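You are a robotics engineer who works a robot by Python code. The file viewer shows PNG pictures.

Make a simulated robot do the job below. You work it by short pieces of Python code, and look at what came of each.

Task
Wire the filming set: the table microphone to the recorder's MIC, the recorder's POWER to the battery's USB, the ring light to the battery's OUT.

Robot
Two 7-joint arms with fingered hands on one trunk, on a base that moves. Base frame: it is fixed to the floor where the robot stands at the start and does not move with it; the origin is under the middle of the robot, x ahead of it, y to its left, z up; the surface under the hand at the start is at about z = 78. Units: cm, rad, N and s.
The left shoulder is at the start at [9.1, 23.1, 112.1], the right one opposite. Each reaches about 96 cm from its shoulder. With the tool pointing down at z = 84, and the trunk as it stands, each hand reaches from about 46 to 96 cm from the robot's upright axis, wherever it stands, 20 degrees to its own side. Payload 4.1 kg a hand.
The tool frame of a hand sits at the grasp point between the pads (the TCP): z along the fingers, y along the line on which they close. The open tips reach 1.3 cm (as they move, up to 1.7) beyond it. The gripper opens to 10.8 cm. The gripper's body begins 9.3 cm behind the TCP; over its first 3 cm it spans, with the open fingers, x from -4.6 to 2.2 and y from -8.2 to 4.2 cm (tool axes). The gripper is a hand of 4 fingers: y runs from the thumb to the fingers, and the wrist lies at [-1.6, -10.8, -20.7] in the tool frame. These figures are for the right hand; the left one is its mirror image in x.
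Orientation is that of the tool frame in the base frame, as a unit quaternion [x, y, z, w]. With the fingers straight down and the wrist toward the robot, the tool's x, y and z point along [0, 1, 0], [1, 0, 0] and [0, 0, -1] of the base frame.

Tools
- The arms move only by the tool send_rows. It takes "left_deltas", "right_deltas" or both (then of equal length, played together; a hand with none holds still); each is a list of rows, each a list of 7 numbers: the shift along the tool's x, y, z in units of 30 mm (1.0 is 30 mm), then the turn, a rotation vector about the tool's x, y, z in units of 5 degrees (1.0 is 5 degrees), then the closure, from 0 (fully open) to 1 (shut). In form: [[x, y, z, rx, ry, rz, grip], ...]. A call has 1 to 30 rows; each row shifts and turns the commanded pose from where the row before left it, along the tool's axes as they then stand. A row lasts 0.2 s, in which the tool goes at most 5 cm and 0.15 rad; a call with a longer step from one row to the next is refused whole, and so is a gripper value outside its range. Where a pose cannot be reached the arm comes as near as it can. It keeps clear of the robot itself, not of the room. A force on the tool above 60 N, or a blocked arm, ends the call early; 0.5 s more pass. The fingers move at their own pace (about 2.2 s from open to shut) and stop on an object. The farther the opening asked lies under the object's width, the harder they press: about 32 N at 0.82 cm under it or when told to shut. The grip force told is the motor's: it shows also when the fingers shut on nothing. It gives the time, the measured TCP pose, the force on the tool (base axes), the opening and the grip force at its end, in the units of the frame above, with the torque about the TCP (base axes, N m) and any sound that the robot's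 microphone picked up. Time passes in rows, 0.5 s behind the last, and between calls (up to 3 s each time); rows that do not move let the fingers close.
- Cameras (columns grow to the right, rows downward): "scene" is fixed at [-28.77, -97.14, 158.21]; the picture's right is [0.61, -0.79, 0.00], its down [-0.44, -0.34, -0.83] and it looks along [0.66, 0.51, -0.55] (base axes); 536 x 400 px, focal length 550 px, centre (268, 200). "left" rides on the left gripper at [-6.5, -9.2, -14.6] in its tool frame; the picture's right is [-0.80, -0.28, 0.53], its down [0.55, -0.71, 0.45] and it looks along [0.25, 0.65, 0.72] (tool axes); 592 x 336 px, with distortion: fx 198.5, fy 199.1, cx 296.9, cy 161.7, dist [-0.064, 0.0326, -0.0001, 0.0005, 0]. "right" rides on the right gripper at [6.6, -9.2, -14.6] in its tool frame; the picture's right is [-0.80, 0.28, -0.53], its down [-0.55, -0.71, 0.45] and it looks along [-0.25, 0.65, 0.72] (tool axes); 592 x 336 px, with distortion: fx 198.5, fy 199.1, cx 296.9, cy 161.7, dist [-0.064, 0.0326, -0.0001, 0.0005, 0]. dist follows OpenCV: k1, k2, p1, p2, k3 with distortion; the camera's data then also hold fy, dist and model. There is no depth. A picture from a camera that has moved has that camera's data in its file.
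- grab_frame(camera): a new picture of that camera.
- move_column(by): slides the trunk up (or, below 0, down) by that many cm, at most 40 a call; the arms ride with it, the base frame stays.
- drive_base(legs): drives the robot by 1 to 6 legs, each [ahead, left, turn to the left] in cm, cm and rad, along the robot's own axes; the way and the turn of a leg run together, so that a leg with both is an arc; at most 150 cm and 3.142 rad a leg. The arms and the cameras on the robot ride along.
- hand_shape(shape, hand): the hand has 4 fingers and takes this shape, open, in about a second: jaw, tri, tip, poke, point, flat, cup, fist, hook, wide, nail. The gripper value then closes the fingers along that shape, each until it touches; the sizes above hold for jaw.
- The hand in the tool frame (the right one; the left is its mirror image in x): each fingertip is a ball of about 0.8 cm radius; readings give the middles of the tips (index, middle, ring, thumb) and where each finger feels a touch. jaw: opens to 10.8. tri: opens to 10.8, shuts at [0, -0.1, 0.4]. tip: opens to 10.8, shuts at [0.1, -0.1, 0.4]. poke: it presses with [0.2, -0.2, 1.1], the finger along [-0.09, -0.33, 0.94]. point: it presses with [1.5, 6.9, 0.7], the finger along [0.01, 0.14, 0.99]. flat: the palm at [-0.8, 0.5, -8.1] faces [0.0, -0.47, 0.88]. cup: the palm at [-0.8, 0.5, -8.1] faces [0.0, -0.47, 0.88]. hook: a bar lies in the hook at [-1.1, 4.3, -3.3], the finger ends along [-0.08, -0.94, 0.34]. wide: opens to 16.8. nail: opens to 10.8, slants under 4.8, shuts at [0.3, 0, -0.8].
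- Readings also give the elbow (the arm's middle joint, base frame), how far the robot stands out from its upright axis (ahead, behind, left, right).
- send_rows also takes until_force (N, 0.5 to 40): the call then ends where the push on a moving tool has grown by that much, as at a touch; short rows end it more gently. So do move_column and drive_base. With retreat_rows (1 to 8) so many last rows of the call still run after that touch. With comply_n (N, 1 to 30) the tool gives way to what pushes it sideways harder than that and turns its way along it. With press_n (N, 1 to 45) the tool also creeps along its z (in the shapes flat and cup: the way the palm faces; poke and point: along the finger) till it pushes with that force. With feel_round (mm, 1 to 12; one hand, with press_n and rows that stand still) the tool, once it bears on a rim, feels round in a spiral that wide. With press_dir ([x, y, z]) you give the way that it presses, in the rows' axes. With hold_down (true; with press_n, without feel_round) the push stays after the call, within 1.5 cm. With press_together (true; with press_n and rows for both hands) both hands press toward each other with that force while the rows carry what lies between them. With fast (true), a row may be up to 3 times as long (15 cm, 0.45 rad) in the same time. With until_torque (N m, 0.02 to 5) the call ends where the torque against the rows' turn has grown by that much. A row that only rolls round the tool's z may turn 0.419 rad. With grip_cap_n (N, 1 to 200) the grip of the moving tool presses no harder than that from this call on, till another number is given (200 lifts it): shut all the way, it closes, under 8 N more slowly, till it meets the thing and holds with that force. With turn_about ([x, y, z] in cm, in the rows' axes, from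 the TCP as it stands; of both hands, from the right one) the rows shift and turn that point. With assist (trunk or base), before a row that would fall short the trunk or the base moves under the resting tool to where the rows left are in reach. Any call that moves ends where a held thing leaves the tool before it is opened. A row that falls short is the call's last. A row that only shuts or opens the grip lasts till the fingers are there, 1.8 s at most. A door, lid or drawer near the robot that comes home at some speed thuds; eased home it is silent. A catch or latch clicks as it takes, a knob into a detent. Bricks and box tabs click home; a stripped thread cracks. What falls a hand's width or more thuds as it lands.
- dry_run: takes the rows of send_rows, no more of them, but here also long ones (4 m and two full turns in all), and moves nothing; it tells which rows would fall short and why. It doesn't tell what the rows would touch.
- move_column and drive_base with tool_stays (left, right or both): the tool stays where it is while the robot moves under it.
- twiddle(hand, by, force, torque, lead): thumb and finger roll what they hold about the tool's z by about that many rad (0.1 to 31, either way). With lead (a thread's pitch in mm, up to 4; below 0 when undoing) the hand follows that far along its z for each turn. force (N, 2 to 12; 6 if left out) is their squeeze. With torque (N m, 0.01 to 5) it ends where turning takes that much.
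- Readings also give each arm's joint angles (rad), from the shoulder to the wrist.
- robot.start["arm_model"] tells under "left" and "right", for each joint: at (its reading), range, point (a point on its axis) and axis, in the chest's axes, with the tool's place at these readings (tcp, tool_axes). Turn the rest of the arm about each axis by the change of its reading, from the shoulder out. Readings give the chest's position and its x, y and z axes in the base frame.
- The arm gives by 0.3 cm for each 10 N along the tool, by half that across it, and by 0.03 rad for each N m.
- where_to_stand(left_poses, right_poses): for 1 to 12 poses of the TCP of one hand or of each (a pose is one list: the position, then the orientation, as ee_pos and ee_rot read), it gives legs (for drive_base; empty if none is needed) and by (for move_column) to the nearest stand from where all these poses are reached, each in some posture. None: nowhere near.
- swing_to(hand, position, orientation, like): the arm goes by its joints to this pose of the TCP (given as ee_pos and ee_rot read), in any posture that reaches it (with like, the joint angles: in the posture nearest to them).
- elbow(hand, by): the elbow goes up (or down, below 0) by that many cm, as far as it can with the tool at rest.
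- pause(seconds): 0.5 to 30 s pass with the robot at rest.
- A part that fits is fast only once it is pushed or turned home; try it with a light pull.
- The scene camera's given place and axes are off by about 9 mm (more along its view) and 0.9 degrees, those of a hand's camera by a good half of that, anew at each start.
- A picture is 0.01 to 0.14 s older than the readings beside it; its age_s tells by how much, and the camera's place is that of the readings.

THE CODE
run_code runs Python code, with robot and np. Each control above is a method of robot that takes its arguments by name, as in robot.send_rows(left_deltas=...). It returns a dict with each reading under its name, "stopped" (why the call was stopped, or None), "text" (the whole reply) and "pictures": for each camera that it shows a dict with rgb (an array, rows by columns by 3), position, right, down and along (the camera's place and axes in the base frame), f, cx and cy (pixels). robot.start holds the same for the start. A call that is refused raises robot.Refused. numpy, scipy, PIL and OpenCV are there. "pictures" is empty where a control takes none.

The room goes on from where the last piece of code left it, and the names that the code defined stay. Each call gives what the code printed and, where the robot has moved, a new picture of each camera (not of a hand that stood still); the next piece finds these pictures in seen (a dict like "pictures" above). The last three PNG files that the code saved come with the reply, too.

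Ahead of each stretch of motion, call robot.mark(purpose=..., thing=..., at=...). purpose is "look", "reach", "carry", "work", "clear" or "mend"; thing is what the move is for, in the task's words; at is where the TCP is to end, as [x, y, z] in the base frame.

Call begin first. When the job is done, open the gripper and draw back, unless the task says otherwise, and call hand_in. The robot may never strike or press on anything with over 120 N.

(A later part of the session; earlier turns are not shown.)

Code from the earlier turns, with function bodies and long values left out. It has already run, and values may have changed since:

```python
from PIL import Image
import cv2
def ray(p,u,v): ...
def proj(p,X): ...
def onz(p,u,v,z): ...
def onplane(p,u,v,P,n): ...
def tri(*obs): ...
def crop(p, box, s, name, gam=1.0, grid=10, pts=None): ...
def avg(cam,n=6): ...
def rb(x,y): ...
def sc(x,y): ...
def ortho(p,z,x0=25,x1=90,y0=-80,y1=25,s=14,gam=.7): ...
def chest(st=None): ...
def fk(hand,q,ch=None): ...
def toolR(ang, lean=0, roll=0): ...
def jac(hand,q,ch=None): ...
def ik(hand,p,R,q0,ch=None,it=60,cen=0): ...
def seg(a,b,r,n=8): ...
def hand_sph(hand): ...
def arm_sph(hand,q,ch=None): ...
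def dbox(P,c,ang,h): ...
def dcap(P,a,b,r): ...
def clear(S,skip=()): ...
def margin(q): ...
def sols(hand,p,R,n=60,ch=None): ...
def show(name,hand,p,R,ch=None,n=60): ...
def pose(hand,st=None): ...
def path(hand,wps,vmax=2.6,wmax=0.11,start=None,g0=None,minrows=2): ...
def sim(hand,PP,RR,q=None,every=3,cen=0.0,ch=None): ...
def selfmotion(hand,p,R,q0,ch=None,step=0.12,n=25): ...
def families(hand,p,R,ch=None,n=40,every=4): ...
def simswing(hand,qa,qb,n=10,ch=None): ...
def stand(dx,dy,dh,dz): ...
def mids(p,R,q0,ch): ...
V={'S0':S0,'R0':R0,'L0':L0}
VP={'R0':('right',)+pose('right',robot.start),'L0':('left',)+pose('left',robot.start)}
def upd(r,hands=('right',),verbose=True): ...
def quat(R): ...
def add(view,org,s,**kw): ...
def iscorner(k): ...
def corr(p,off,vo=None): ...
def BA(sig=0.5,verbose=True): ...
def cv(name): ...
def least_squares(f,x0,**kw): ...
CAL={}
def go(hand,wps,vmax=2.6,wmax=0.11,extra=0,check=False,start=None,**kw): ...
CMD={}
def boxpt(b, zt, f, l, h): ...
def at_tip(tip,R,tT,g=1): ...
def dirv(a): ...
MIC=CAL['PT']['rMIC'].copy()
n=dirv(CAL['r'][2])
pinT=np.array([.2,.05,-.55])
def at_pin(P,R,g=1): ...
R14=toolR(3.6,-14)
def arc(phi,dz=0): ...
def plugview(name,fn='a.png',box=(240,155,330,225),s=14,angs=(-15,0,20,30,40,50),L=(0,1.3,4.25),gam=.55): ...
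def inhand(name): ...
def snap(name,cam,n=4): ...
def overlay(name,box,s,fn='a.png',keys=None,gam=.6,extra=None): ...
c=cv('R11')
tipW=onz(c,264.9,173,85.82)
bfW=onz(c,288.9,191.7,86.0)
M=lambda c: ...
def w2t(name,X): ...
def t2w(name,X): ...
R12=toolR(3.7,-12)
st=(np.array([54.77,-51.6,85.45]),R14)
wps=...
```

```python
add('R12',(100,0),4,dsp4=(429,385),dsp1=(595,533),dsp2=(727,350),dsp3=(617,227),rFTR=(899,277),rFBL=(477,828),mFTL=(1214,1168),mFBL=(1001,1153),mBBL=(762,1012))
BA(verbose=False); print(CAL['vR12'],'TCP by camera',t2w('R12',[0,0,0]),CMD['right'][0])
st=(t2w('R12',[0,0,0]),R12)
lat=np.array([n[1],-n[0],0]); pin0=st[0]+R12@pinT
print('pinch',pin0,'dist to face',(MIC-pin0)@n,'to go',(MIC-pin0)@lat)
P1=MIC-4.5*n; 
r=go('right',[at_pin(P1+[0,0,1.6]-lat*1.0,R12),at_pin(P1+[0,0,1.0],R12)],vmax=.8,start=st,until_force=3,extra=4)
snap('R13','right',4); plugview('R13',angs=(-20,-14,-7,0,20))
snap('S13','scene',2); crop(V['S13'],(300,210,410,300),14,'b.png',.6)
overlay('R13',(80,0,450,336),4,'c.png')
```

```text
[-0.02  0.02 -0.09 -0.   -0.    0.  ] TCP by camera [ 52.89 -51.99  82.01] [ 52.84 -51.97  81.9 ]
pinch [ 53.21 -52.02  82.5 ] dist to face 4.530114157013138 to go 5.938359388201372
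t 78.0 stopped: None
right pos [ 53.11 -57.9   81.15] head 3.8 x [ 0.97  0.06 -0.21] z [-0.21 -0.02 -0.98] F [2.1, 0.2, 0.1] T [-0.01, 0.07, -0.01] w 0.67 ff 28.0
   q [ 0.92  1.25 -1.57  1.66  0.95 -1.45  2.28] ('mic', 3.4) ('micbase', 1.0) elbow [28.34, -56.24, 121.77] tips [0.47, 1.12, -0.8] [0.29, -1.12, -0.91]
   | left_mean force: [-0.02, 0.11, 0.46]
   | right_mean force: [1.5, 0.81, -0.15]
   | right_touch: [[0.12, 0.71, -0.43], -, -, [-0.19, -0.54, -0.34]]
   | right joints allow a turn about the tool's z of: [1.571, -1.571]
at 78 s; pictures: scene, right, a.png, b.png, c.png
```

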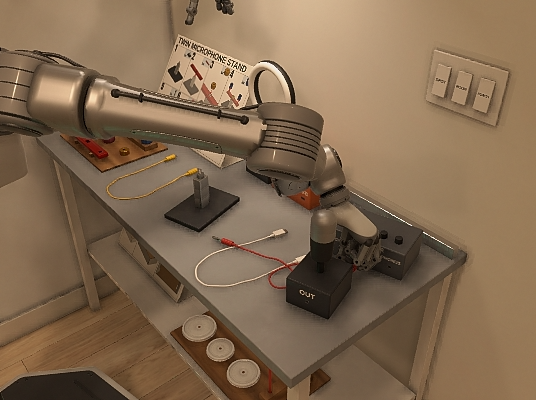

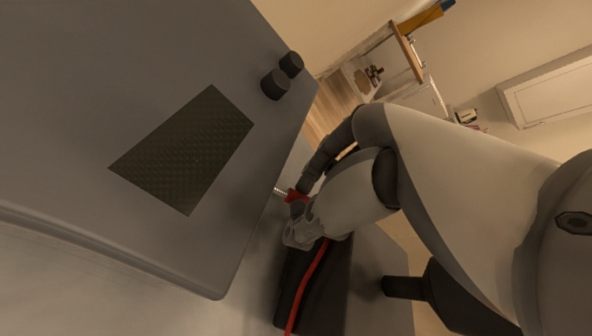

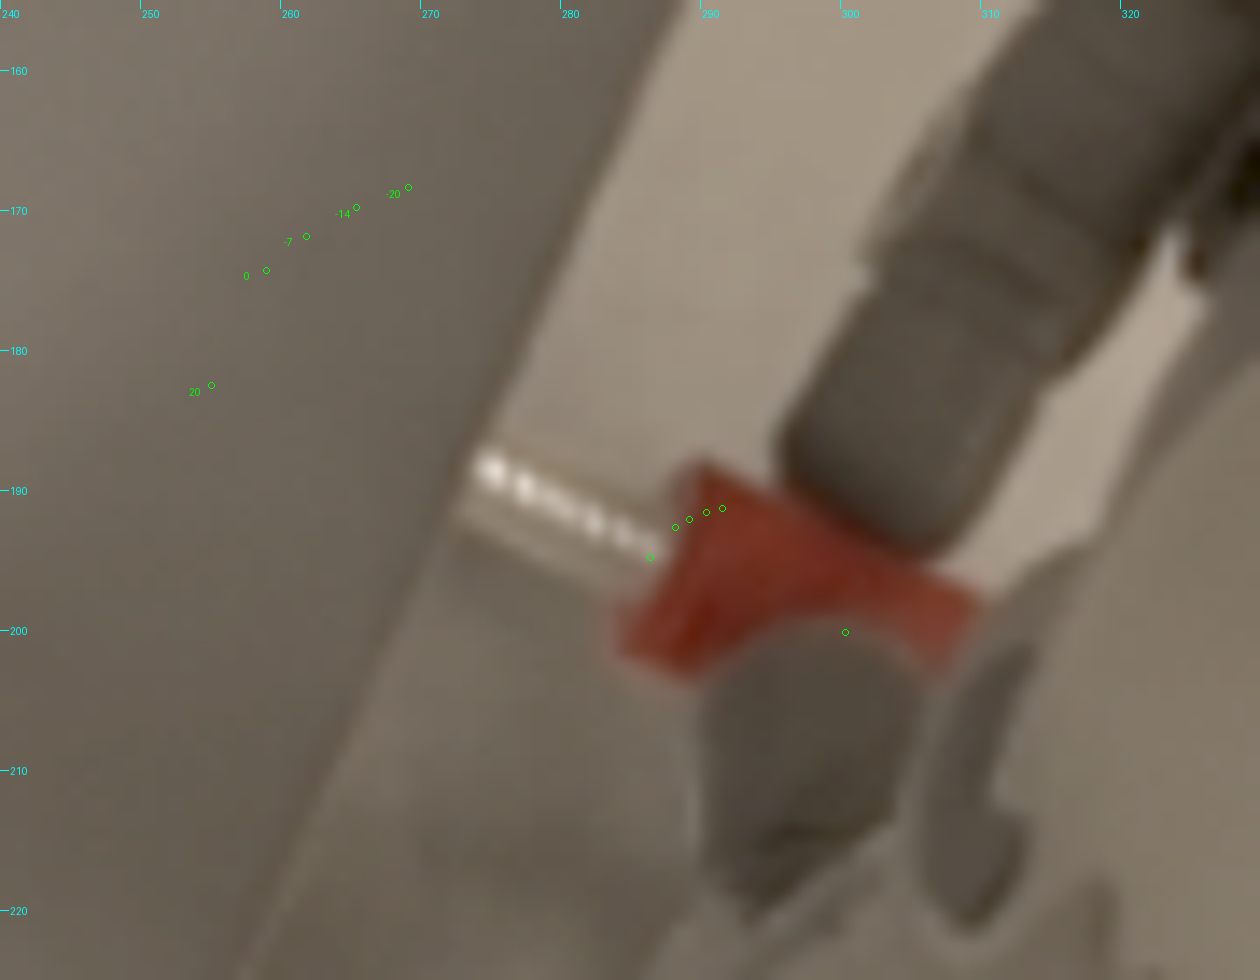

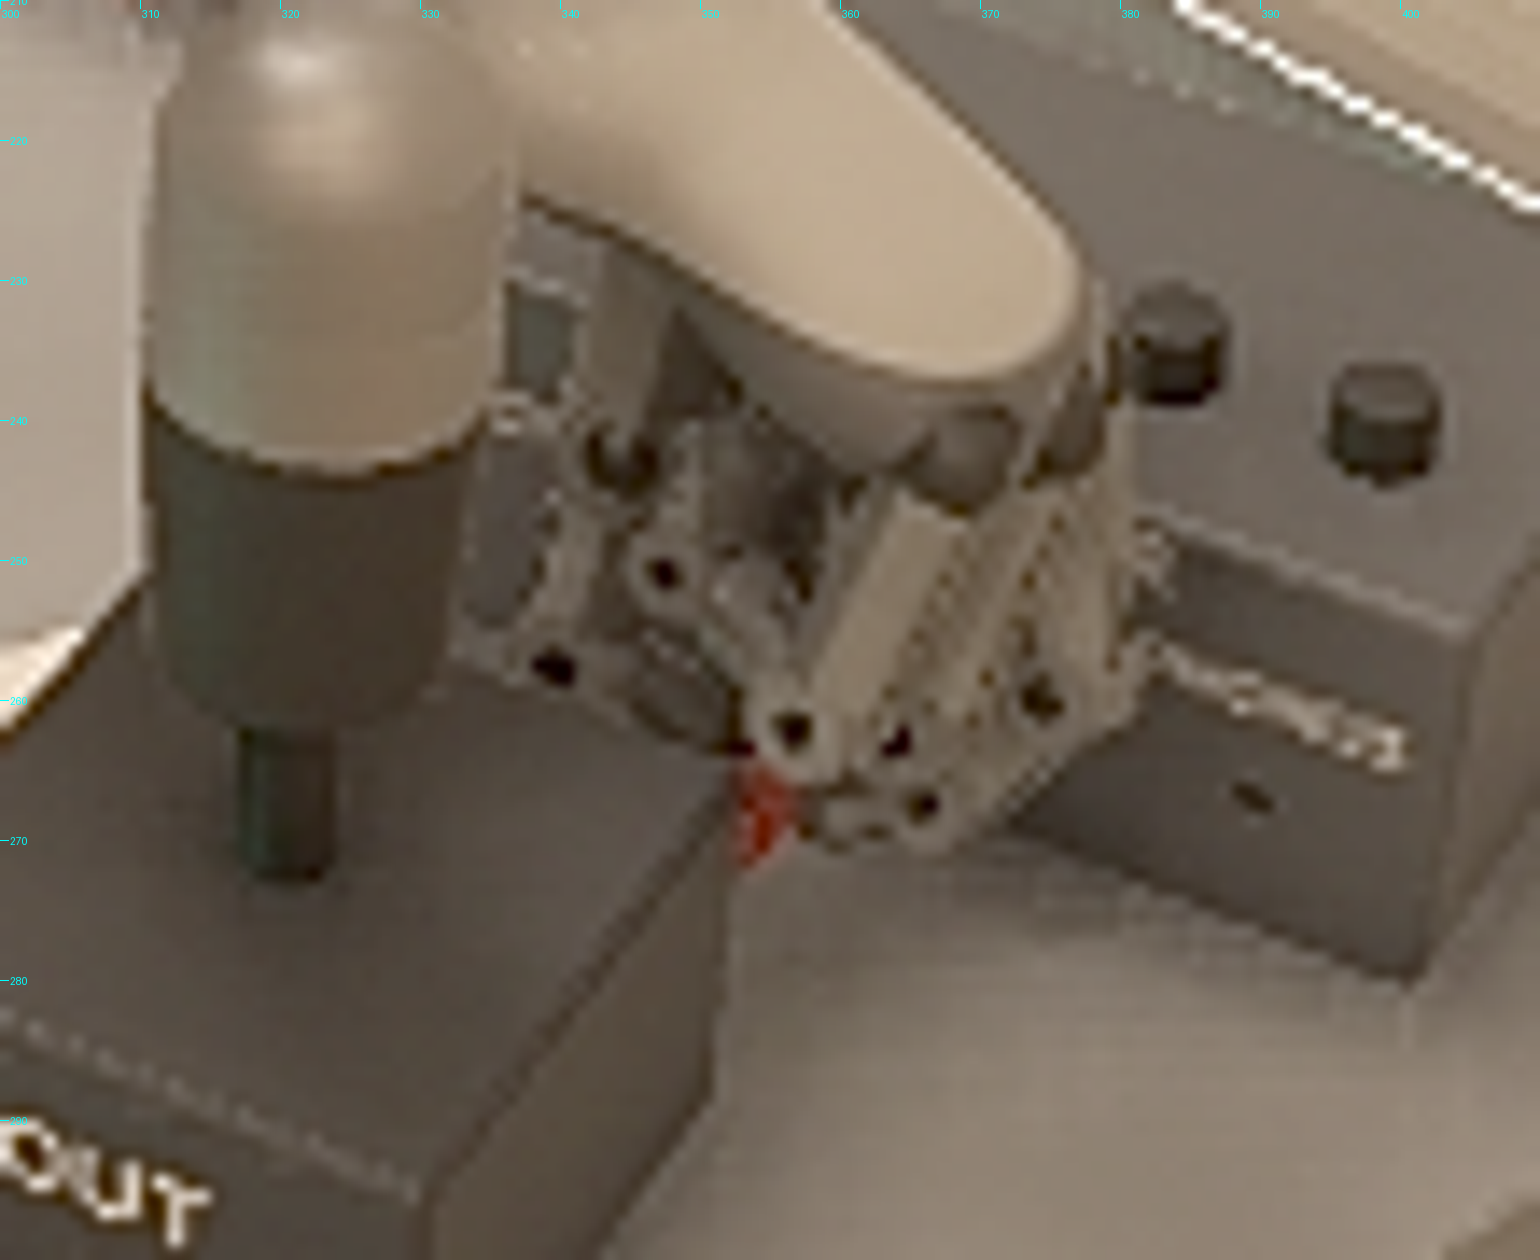

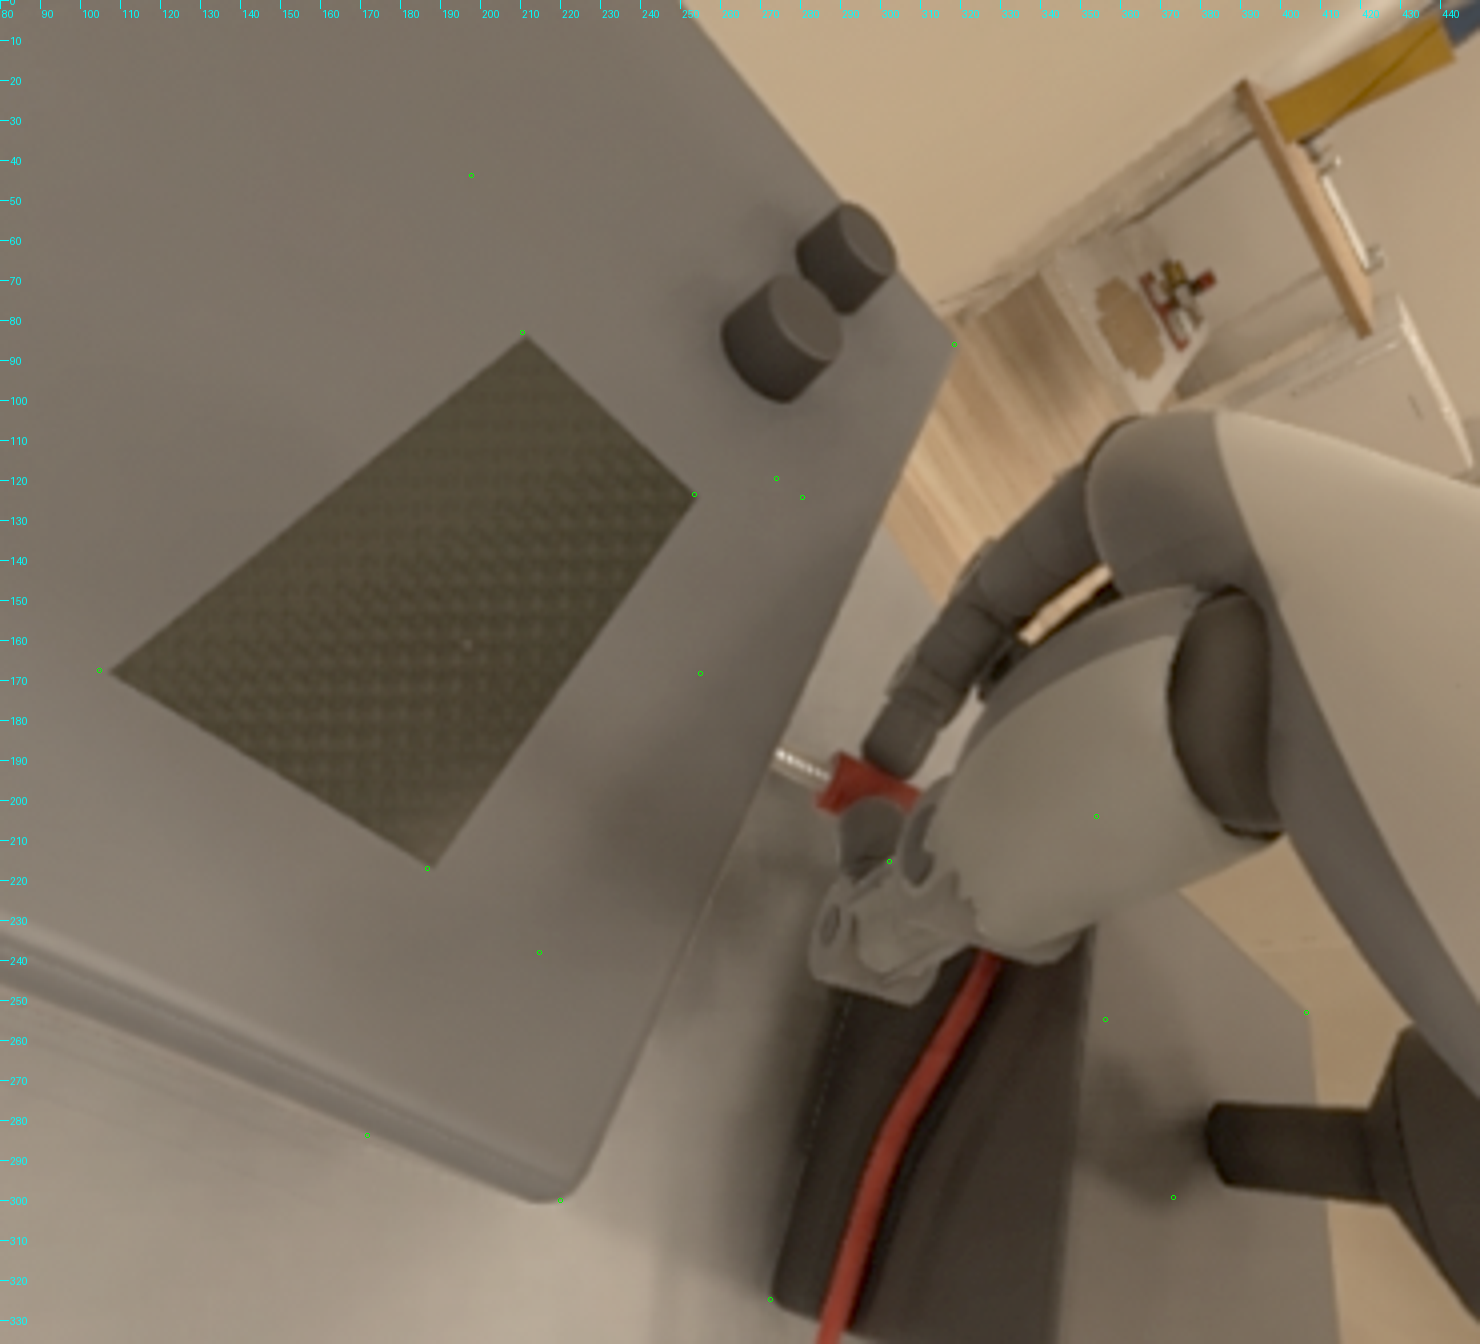

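```python
def ft(hand='right',n=6):
    rs=[robot.pause(seconds=.5) for _ in range(n)]; upd(rs[-1],verbose=False)
    F=np.mean([x[hand+'_mean force'] for x in rs],0); T=np.mean([x[hand+'_torque'] for x in rs],0)
    print('F',F,'T(Ncm)',T*100,'touch',[x.get(hand+'_touch') for x in rs[-2:]]); return F,T
ft(n=8)
snap('R14','right',8)
ims=[crop(V[k],(262,172,318,212),14,'t.png',.5,grid=0) for k in('R6','R11','R12','R14')]
W,H=ims[0].size; o=Image.new('RGB',(2*W,2*H))
for i,m in enumerate(ims): o.paste(m,((i%2)*W,(i//2)*H))
o.save('a.png')
import os; os.remove('t.png')
```

```text
F [ 1.45  0.66 -0.18] T(Ncm) [-1.    2.5  -1.25] touch [[[0.12, 0.7, -0.31], None, None, [-0.17, -0.62, -0.28]], [[0.16, 0.74, -0.41], None, None, [-0.2, -0.6, -0.3]]]
at 82 s; pictures: scene, a.png
```

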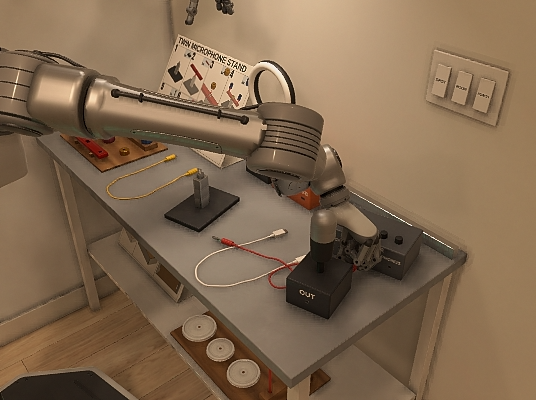

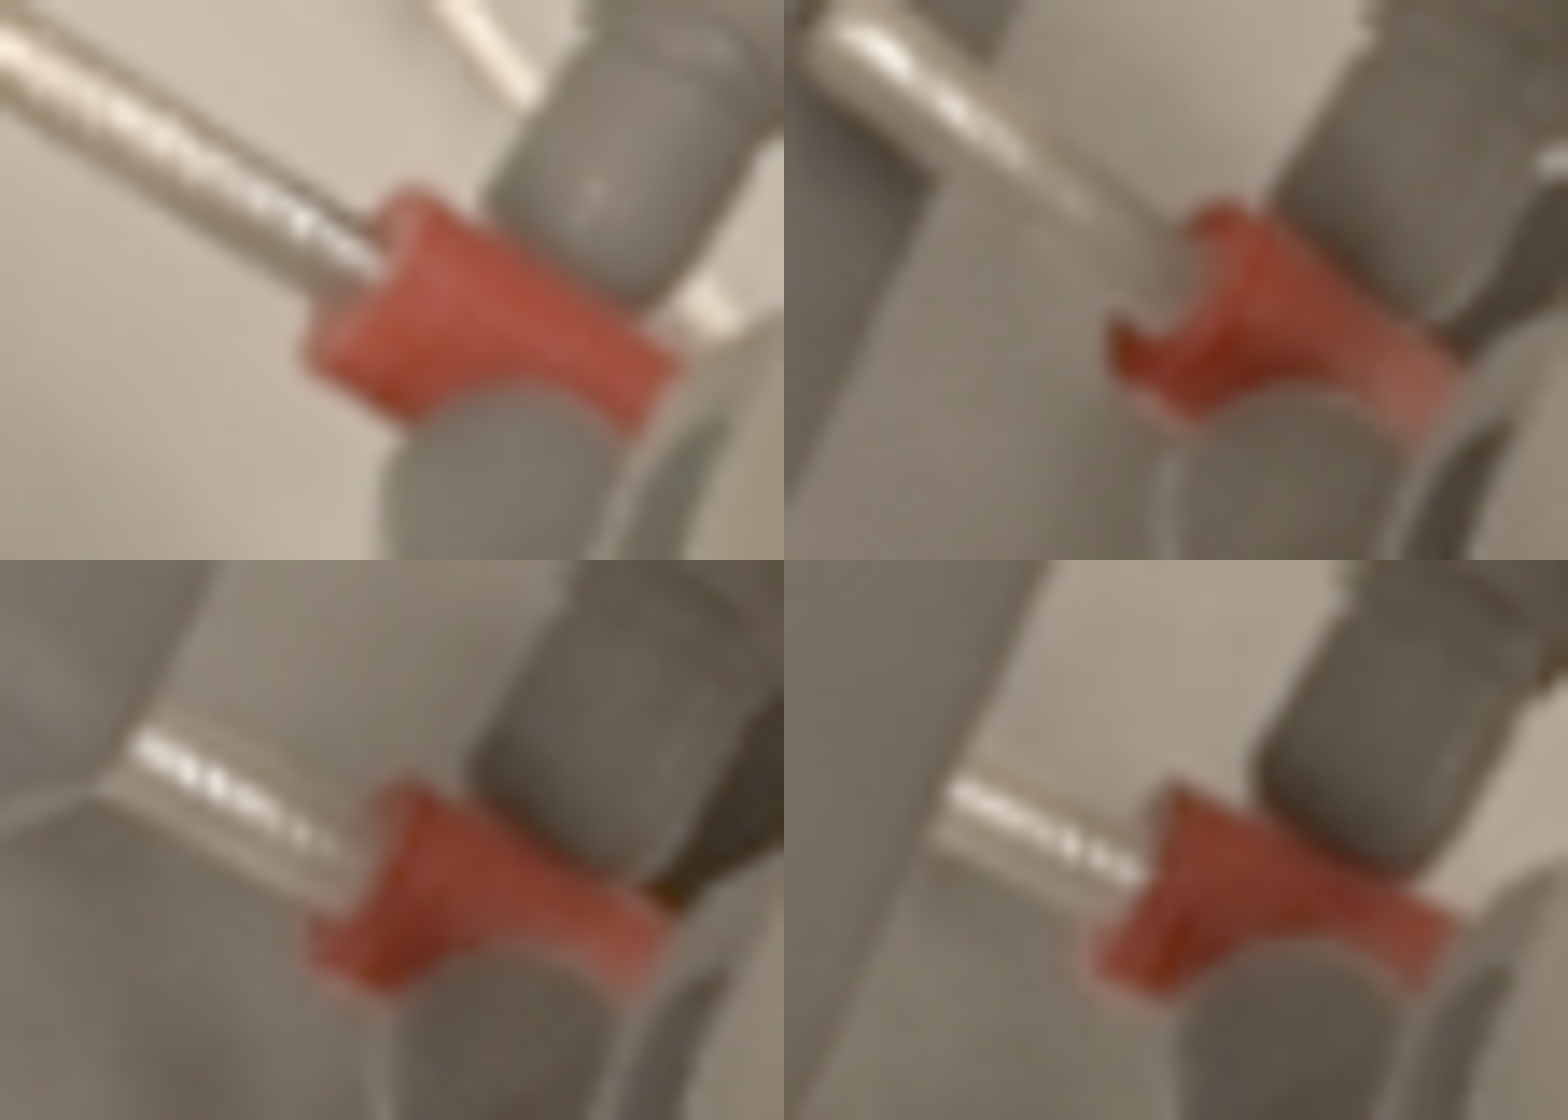

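```python
from scipy.ndimage import gaussian_filter
from scipy.optimize import minimize
BOXP=(276,180,314,208); SS=4
uu,vv=np.meshgrid(BOXP[0]+(np.arange((BOXP[2]-BOXP[0])*SS)+.5)/SS,BOXP[1]+(np.arange((BOXP[3]-BOXP[1])*SS)+.5)/SS)
def rays(c,uu,vv):
    K=np.array([[c['f'],0,c['cx']],[0,c['fy'],c['cy']],[0,0,1.]])
    xy=cv2.undistortPoints(np.stack([uu,vv],-1).reshape(-1,1,2),K,np.array(c['dist']))[:,0]
    D=xy[:,:1]*c['right']+xy[:,1:]*c['down']+c['along']; return D/np.linalg.norm(D,axis=1,keepdims=True)
def cylhit(o,D,a,d,s0,s1,r):
    w=o-a; wd=w@d; Dd=D@d; wp=w-wd*d; Dp=D-Dd[:,None]*d
    A=(Dp**2).sum(1);B=Dp@wp;Cc=wp@wp-r*r; disc=B*B-A*Cc; ok=disc>0; sq=np.sqrt(np.maximum(disc,0))
    t0=(-B-sq)/A;t1=(-B+sq)/A; ta=(s0-wd)/Dd;tb=(s1-wd)/Dd
    lo=np.maximum(t0,np.minimum(ta,tb));hi=np.minimum(t1,np.maximum(ta,tb)); return np.where(ok&(lo<hi),lo,np.inf)
def axis(pit,yaw):
    p,y=np.radians([pit,yaw]); return np.array([np.cos(p)*np.cos(y),np.sin(y),np.sin(p)*np.cos(y)])
def fitplug(name,x0=(1.3,.05,-.55,5,0),fix=None,rb=.65,rp=.31,sg=1.0):
    c=inhand(name); D=rays(c,uu,vv); o=c['position']
    im=V[name]['rgb'][BOXP[1]:BOXP[3],BOXP[0]:BOXP[2]].astype(float)
    red=(im[...,0]-im[...,1]*1.12)/(im.sum(2)+1); red=np.clip((red-.012)/(np.percentile(red,88)-.012),0,1.1)
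    U,Vv=np.meshgrid(np.arange(BOXP[0],BOXP[2])+.5,np.arange(BOXP[1],BOXP[3])+.5)
    mask=(np.hypot(U-298.5,Vv-208.5)>11.3)&((U-305)+(Vv-203)*0.75<-1.5)
    def model(x):
        d=axis(x[3],x[4]); a=np.array([.1,x[1],x[2]])+d*x[0]
        tb=cylhit(o,D,a,d,-2.9,0,rb); tp=cylhit(o,D,a,d,0,2.8,rp)
        m=((tb<np.inf)&(tb<=tp)).astype(float).reshape(uu.shape); m=gaussian_filter(m,sg*SS)
        return m.reshape(red.shape[0],SS,red.shape[1],SS).mean((1,3))
    def cost(x): return (((model(x)-red)*mask)**2).sum()/.01+((x[1]-.05)/.03)**2+(0 if fix is None else ((x[4]-fix)/.1)**2)
    x0=np.array(x0,float); s=minimize(cost,x0,method='Nelder-Mead',options=dict(initial_simplex=np.vstack([x0,x0+np.diag([.15,.05,.15,6,4])]),xatol=.02,fatol=.02,maxfev=500))
    x=s.x; d=axis(x[3],x[4]); print(name,x,'cost %.1f'%s.fun,'tip',np.array([.1,x[1],x[2]])+d*(x[0]+2.85)); return x,model(x),red*mask
for nm in ('R5','R6','R7','R11','R12','R13','R14','R10'): fitplug(nm,x0=(1.4,.05,-.55,35 if nm=='R10' else 3,0))
for y in (-9,-6,-3,0,3): fitplug('R14',x0=(1.4,.05,-.55,10,y),fix=y)
```

```text
R5 [ 1.48  0.1  -0.72  0.17 -1.87] cost 283.1 tip [ 4.43 -0.04 -0.7 ]
R6 [ 1.4   0.09 -0.64  4.34  1.72] cost 316.1 tip [ 4.34  0.21 -0.32]
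R7 [ 1.49  0.1  -0.64  2.08 -2.11] cost 206.8 tip [ 4.43 -0.06 -0.48]
R11 [ 1.34  0.11 -0.6  -5.34 -2.79] cost 716.5 tip [ 4.27 -0.09 -0.99]
R12 [ 1.37  0.08 -0.6   6.52 -4.26] cost 564.5 tip [ 4.28 -0.23 -0.12]
R13 [ 1.34  0.07 -0.6  13.5  -1.88] cost 817.0 tip [ 4.18 -0.07  0.38]
R14 [ 1.34  0.08 -0.55 11.51 -3.1 ] cost 691.9 tip [ 4.2  -0.15  0.29]
R10 [ 1.29  0.06 -0.55 38.28  1.18] cost 298.1 tip [3.35 0.14 2.02]
R14 [ 1.37  0.12 -0.53  5.68 -8.79] cost 803.0 tip [ 4.25 -0.53 -0.12]
R14 [ 1.36  0.08 -0.58  9.82 -5.88] cost 713.9 tip [ 4.23 -0.35  0.13]
R14 [ 1.33  0.08 -0.56 12.75 -2.97] cost 701.6 tip [ 4.18 -0.14  0.36]
R14 [ 1.33  0.06 -0.56 14.28 -0.  ] cost 736.1 tip [4.15 0.06 0.47]
R14 [ 1.34  0.04 -0.61 19.36  2.87] cost 808.4 tip [4.05 0.25 0.77]
at 82 s; pictures: none, as the robot has not moved
```

```python
add('R13',(80,0),4,dsp4=(107,672),dsp1=(433,868),dsp2=(699,497),dsp3=(524,333),rFTR=(957,346),rFTL=(560,1200),mBBL=(772,1305))
BA(verbose=False); print(CAL['vR13'],'TCP by camera',t2w('R13',[0,0,0]),CMD['right'][0],CAL['PT']['rMIC'])
MIC=CAL['PT']['rMIC'].copy(); MIC[2]=80.9
tipT=np.array([4.2,-.12,.25]); print(proj(inhand('R14'),tipT))
R3=toolR(5,-3); upv=np.array([0,0,1.])
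st=(t2w('R13',[0,0,0]),R12)
w=at_tip(MIC-.3*n+.45*upv-.27*lat,R3,tipT); print(w[0])
go('right',[w],vmax=.5,wmax=.03,start=st,check=True)
r=go('right',[w],vmax=.5,wmax=.03,start=st,until_force=3,extra=4)
snap('R15','right',8); plugview('R15',angs=(0,7,14,20))
overlay('R15',(80,0,450,336),4,'c.png')
```

```text
[ 0.02  0.01 -0.01 -0.   -0.    0.  ] TCP by camera [ 53.08 -57.87  81.18] [ 53.31 -57.91  81.36] [ 58.12 -57.64  80.98]
[257.04 181.2 ]
[ 53.65 -57.87  81.82]
3 [ 53.3 -57.9  81.4] [ 0.9   1.28 -1.56  1.69  0.92 -1.41  2.32] 0.02 ('mic', 3.0) ('micbase', 0.9) [ 28. -57. 122.]
6 [ 53.6 -57.9  81.7] [ 0.87  1.31 -1.56  1.74  0.84 -1.36  2.39] 0.02 ('mic', 2.7) ('micbase', 0.9) [ 27. -58. 122.]
8 [ 53.6 -57.9  81.8] [ 0.87  1.32 -1.55  1.75  0.82 -1.34  2.41] 0.0 ('mic', 2.5) ('micbase', 1.0) [ 26. -58. 122.]
t 85.1 stopped: None
right pos [ 53.78 -57.88  81.77] head 5.0 x [ 0.99  0.09 -0.06] z [-0.06 -0.01 -1.  ] F [0.0, 0.9, 0.3] T [0.03, 0.0, 0.0] w 0.67 ff 28.3
   q [ 0.86  1.32 -1.55  1.75  0.82 -1.36  2.4 ] ('mic', 2.6) ('micbase', 1.2) elbow [25.88, -57.75, 122.47] tips [0.47, 1.12, -0.8] [0.29, -1.12, -0.91]
   | left_mean force: [0.08, -0.07, -0.01]
   | right_mean force: [-0.51, 0.24, -0.34]
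   | right_touch: [[0.07, 0.81, -0.29], -, -, [-0.14, -0.63, -0.26]]
   | right joints allow a turn about the tool's z of: [1.222, -3.491]
at 85 s; pictures: scene, right, a.png, c.png
```

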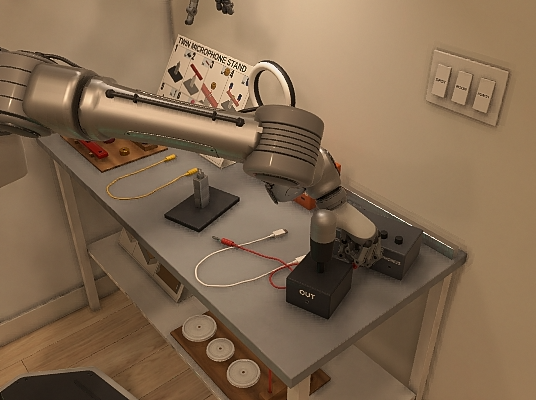

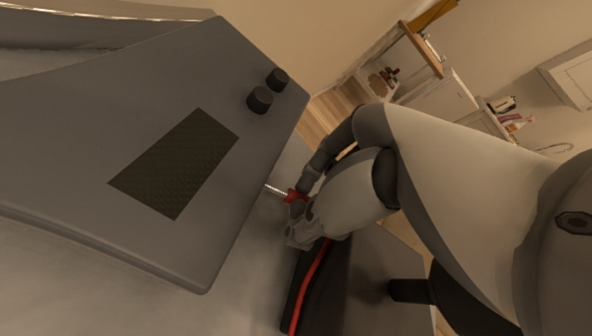

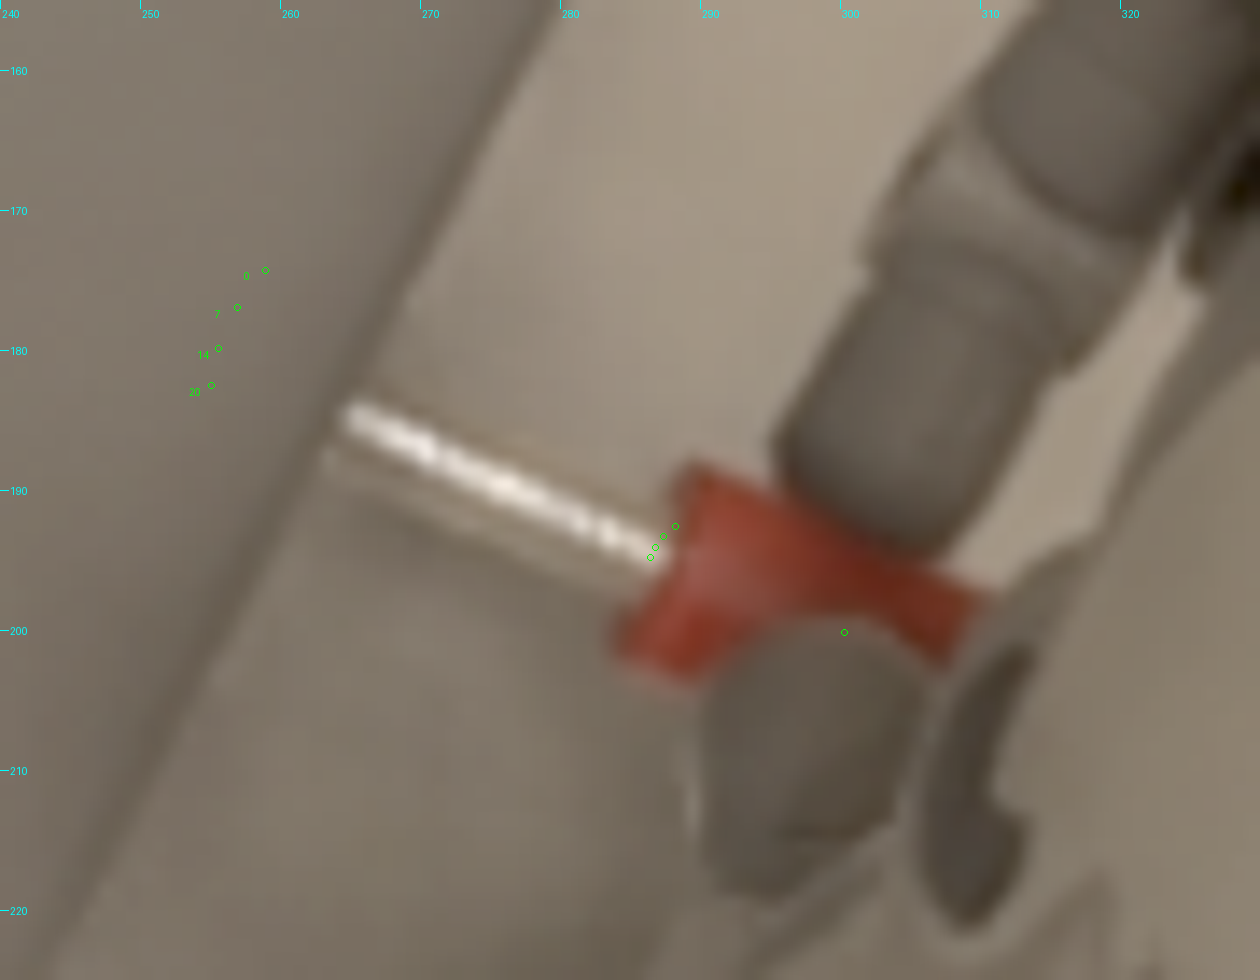

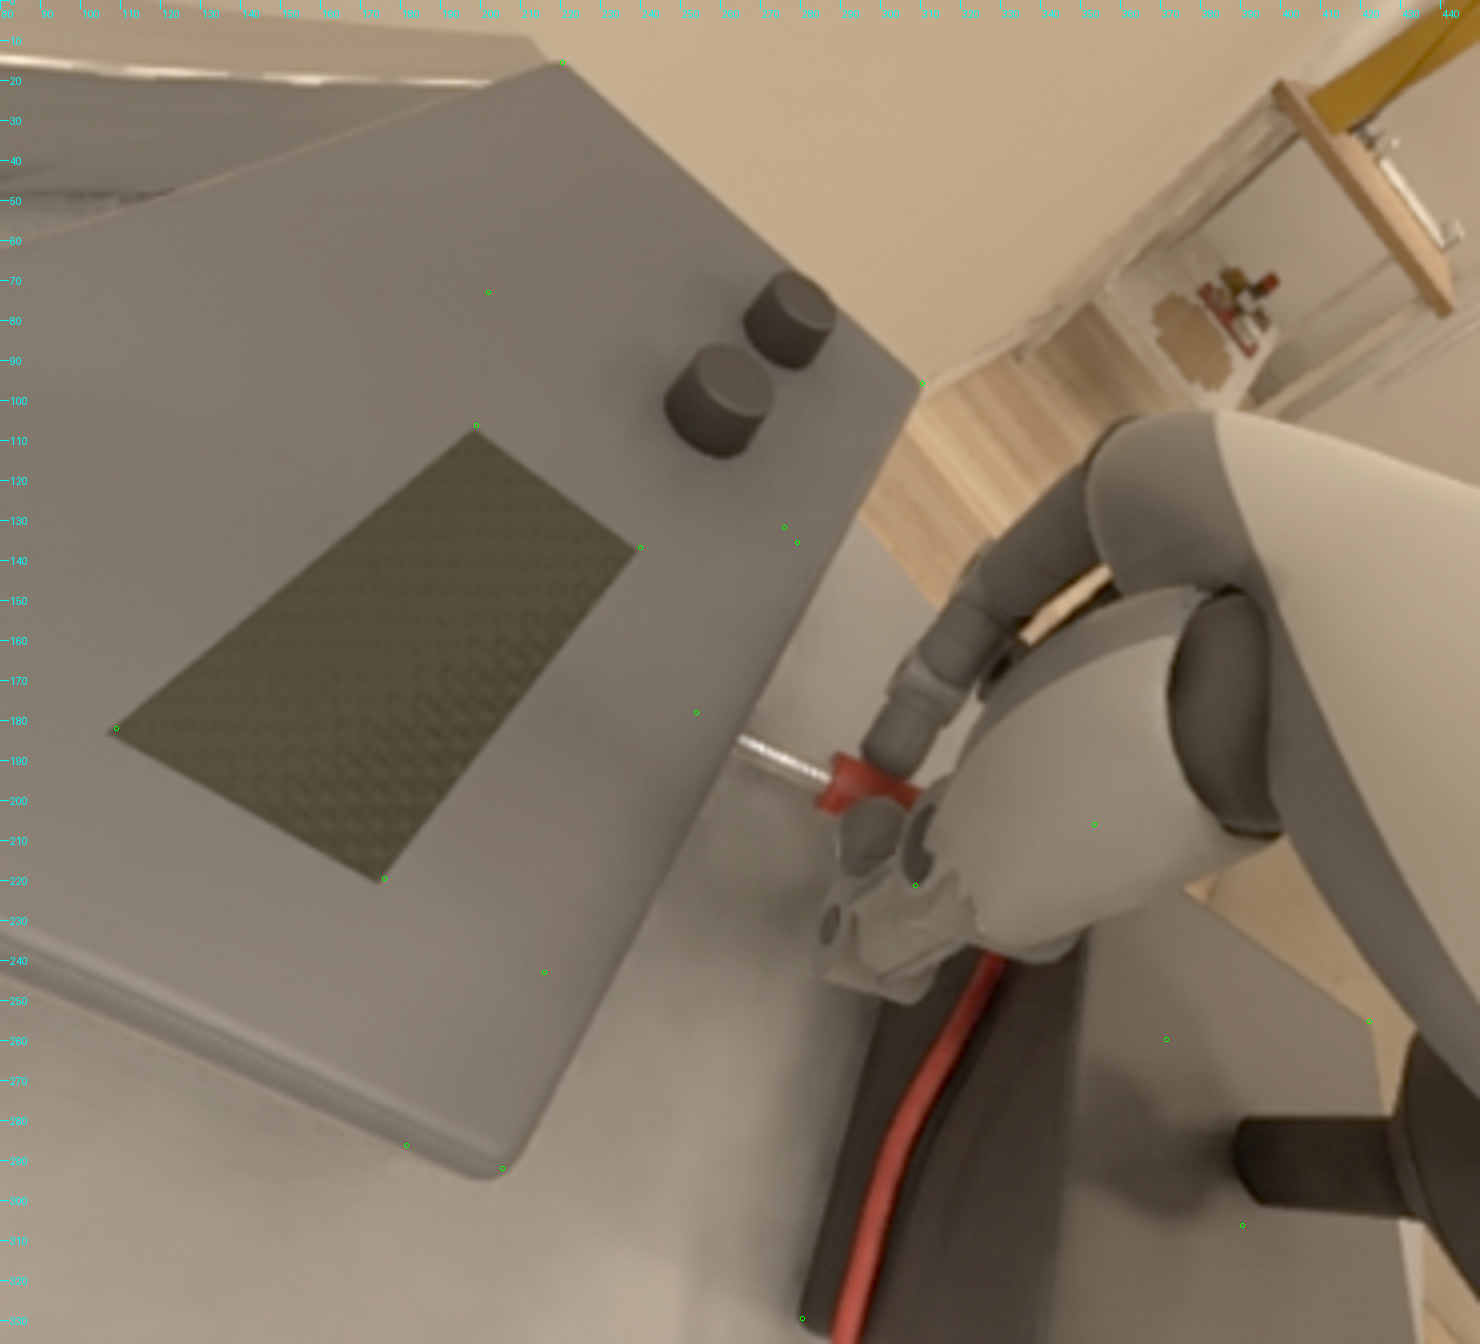

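```python
add('R15',(80,0),4,dsp4=(105,734),dsp1=(379,885),dsp2=(639,550),dsp3=(474,428),rFTR=(923,386),rBTR=(562,60),mBBL=(802,1325))
BA(verbose=False); print(CAL['vR15'],'TCP by camera',t2w('R15',[0,0,0]),CMD['right'][0],CAL['PT']['rMIC'])
c=cv('R15'); ci=inhand('R15')
for zt_ in (0,.25,.5):
    T=onz(ci,257.2,181.55,zt_); W=t2w('R15',T); d=W-MIC; print(T,W,'fwd %.2f right %.2f up %.2f'%(d@n,d@lat,d[2]))
```

```text
[ 0.01 -0.08 -0.04 -0.    0.    0.  ] TCP by camera [ 53.68 -57.9   81.81] [ 53.65 -57.87  81.82] [ 58.11 -57.63  80.98]
[ 4.21 -0.29  0.  ] [ 57.84 -57.24  81.57] fwd -0.25 right -0.42 up 0.67
[ 4.17 -0.14  0.25] [ 57.8  -57.39  81.32] fwd -0.30 right -0.27 up 0.42
[4.14 0.01 0.5 ] [ 57.76 -57.54  81.07] fwd -0.35 right -0.12 up 0.17
at 85 s; pictures: none, as the robot has not moved
```

```python
robot.mark(purpose='work',thing='microphone cable plug into the recorder MIC',at=[56.5,-57.7,80.4])
def rep(hand,T,S,nn):
    p,R=pose(hand); d=p+R@T-S; l=np.array([nn[1],-nn[0],0]); print('   tip: fwd %.2f right %.2f up %.2f'%(d@nn,d@l,d[2]))
def wrows(hand,d,k,g=1,R=None):
    R=pose(hand)[1] if R is None else R
    return [list(map(float,np.r_[R.T@np.array(d)/k/3,0,0,0,g]))]*k
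def tdir(hand,d): return list(map(float,pose(hand)[1].T@np.array(d)))
tipT=np.array([4.17,-.14,.25])
r=upd(robot.send_rows(right_deltas=wrows('right',[0,0,0],6)+wrows('right',lat*.35-upv*.56,12),press_n=2,press_dir=tdir('right',n))); rep('right',tipT,MIC,n)
snap('R16','right',6); plugview('R16',angs=(0,7,14,20))
```

```text
t 89.2 stopped: None
right pos [ 54.44 -58.11  81.27] head 5.2 x [ 0.99  0.09 -0.05] z [-0.05 -0.01 -1.  ] F [-1.8, 1.5, 2.2] T [-0.02, -0.09, 0.06] w 0.69 ff 28.0
   q [ 0.86  1.31 -1.54  1.72  0.82 -1.34  2.39] ('mic', 2.5) ('micbase', 1.3) elbow [26.5, -57.39, 121.97] tips [0.27, 1.08, -0.84] [0.29, -1.12, -0.91]
   | right_touch: [[-0.07, 0.7, -0.42], -, -, [0.0, -0.59, -0.41]]
   | right joints allow a turn about the tool's z of: [1.222, -3.142]
   tip: fwd 0.45 right -0.01 up -0.11
at 89 s; pictures: scene, right, a.png
```

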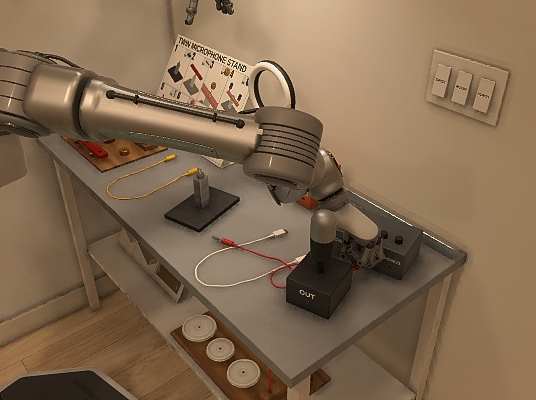

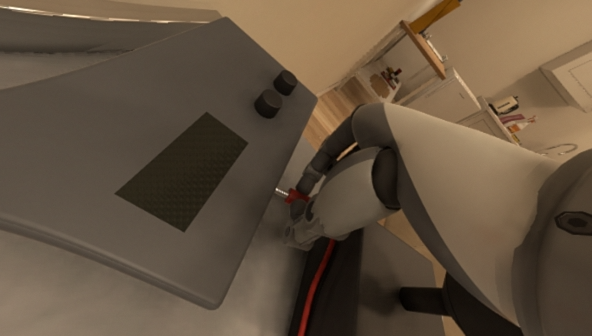

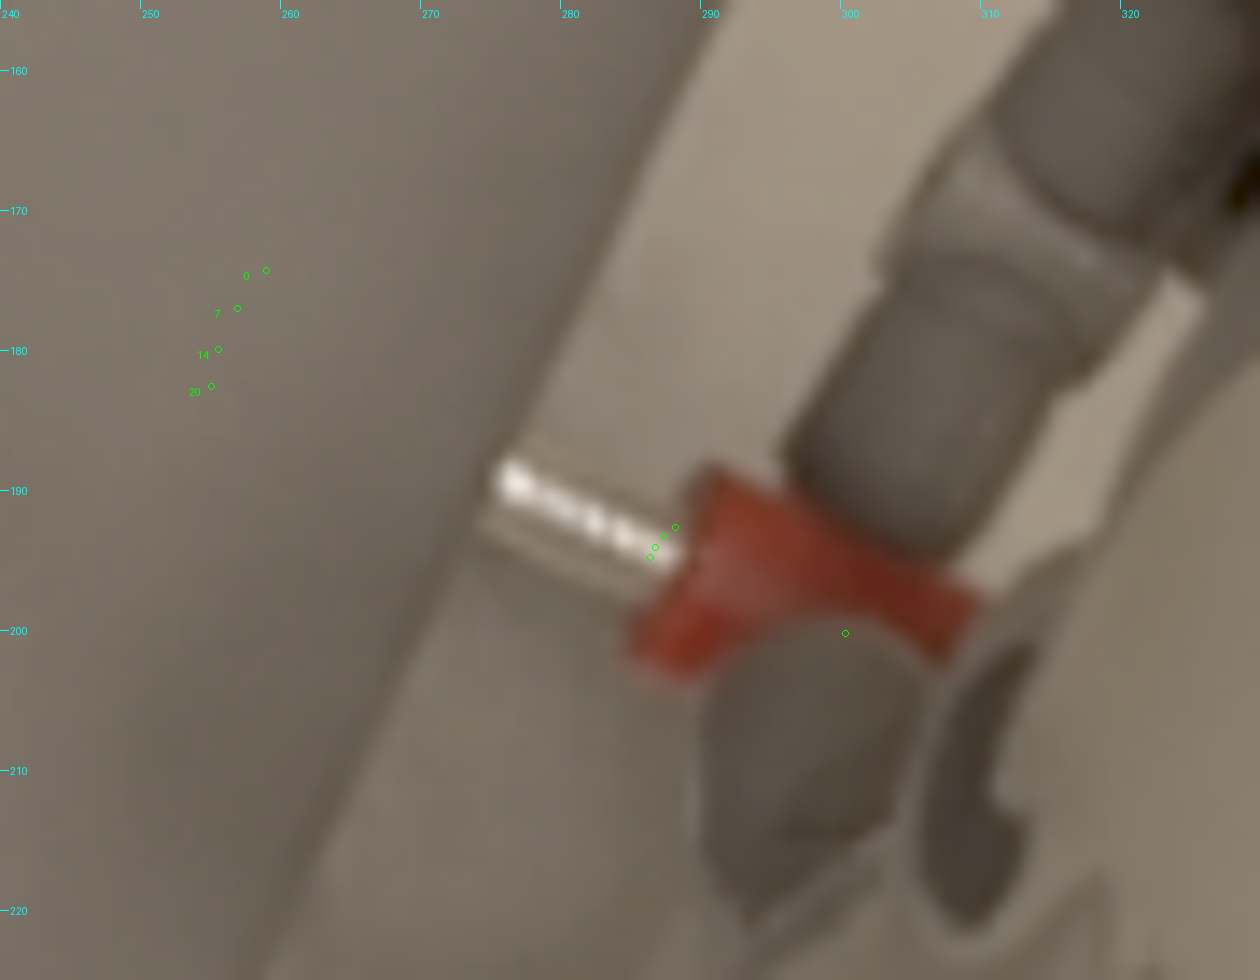

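```python
pinT=np.array([.1,.07,-.55])
p,R=pose('right'); P=p+R@pinT; Pt=MIC+n*((P-MIC)@n); print(P,Pt)
R4=toolR(2.5,3)
rows,PP,RR=path('right',[at_pin(Pt,R4)],vmax=.12,wmax=.02); sim('right',PP,RR)
r=upd(robot.send_rows(right_deltas=rows+[[0,0,0,0,0,0,1]]*3,press_n=3,press_dir=list(map(float,toolR(3.7,0).T@n)))); rep('right',pinT,MIC,n)
snap('R17','right',6); plugview('R17',angs=(0,7,14,20))
```

```text
[ 54.58 -58.17  81.81] [ 54.56 -57.87  80.9 ]
3 [ 54.4 -58.1  81.1] [ 0.85  1.3  -1.54  1.71  0.81 -1.32  2.41] 0.0 ('mic', 2.1) ('micbase', 0.9) [ 26. -57. 121.]
6 [ 54.5 -58.   80.8] [ 0.84  1.3  -1.54  1.72  0.78 -1.31  2.45] 0.0 ('mic', 1.8) ('micbase', 0.6) [ 26. -57. 121.]
9 [ 54.5 -57.9  80.5] [ 0.82  1.31 -1.53  1.72  0.76 -1.3   2.5 ] 0.0 ('mic', 1.7) ('micbase', 0.3) [ 26. -58. 121.]
12 [ 54.5 -57.8  80.3] [ 0.81  1.31 -1.53  1.73  0.74 -1.29  2.52] 0.0 ('mic', 1.6) ('micbase', 0.2) [ 26. -58. 121.]
t 92.7 stopped: None
right pos [ 54.75 -57.82  80.44] head 2.5 x [1.   0.04 0.06] z [ 0.06  0.   -1.  ] F [-4.1, 0.0, 3.8] T [0.0, -0.15, -0.03] w 0.68 ff 27.8
   q [ 0.81  1.31 -1.52  1.74  0.74 -1.3   2.53] ('mic', 1.8) ('micbase', 0.3) elbow [25.35, -57.78, 121.2] tips [0.27, 1.08, -0.84] [0.29, -1.12, -0.91]
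   | left_mean force: [-0.25, 0.26, -0.13]
   | right_mean force: [-3.61, 0.12, 3.9]
   | right_touch: [[0.04, 0.8, -0.55], -, -, [-0.02, -0.69, -0.44]]
   | right joints allow a turn about the tool's z of: [1.047, -3.491]
   tip: fwd -3.31 right 0.04 up 0.09
at 93 s; pictures: scene, right, a.png
```

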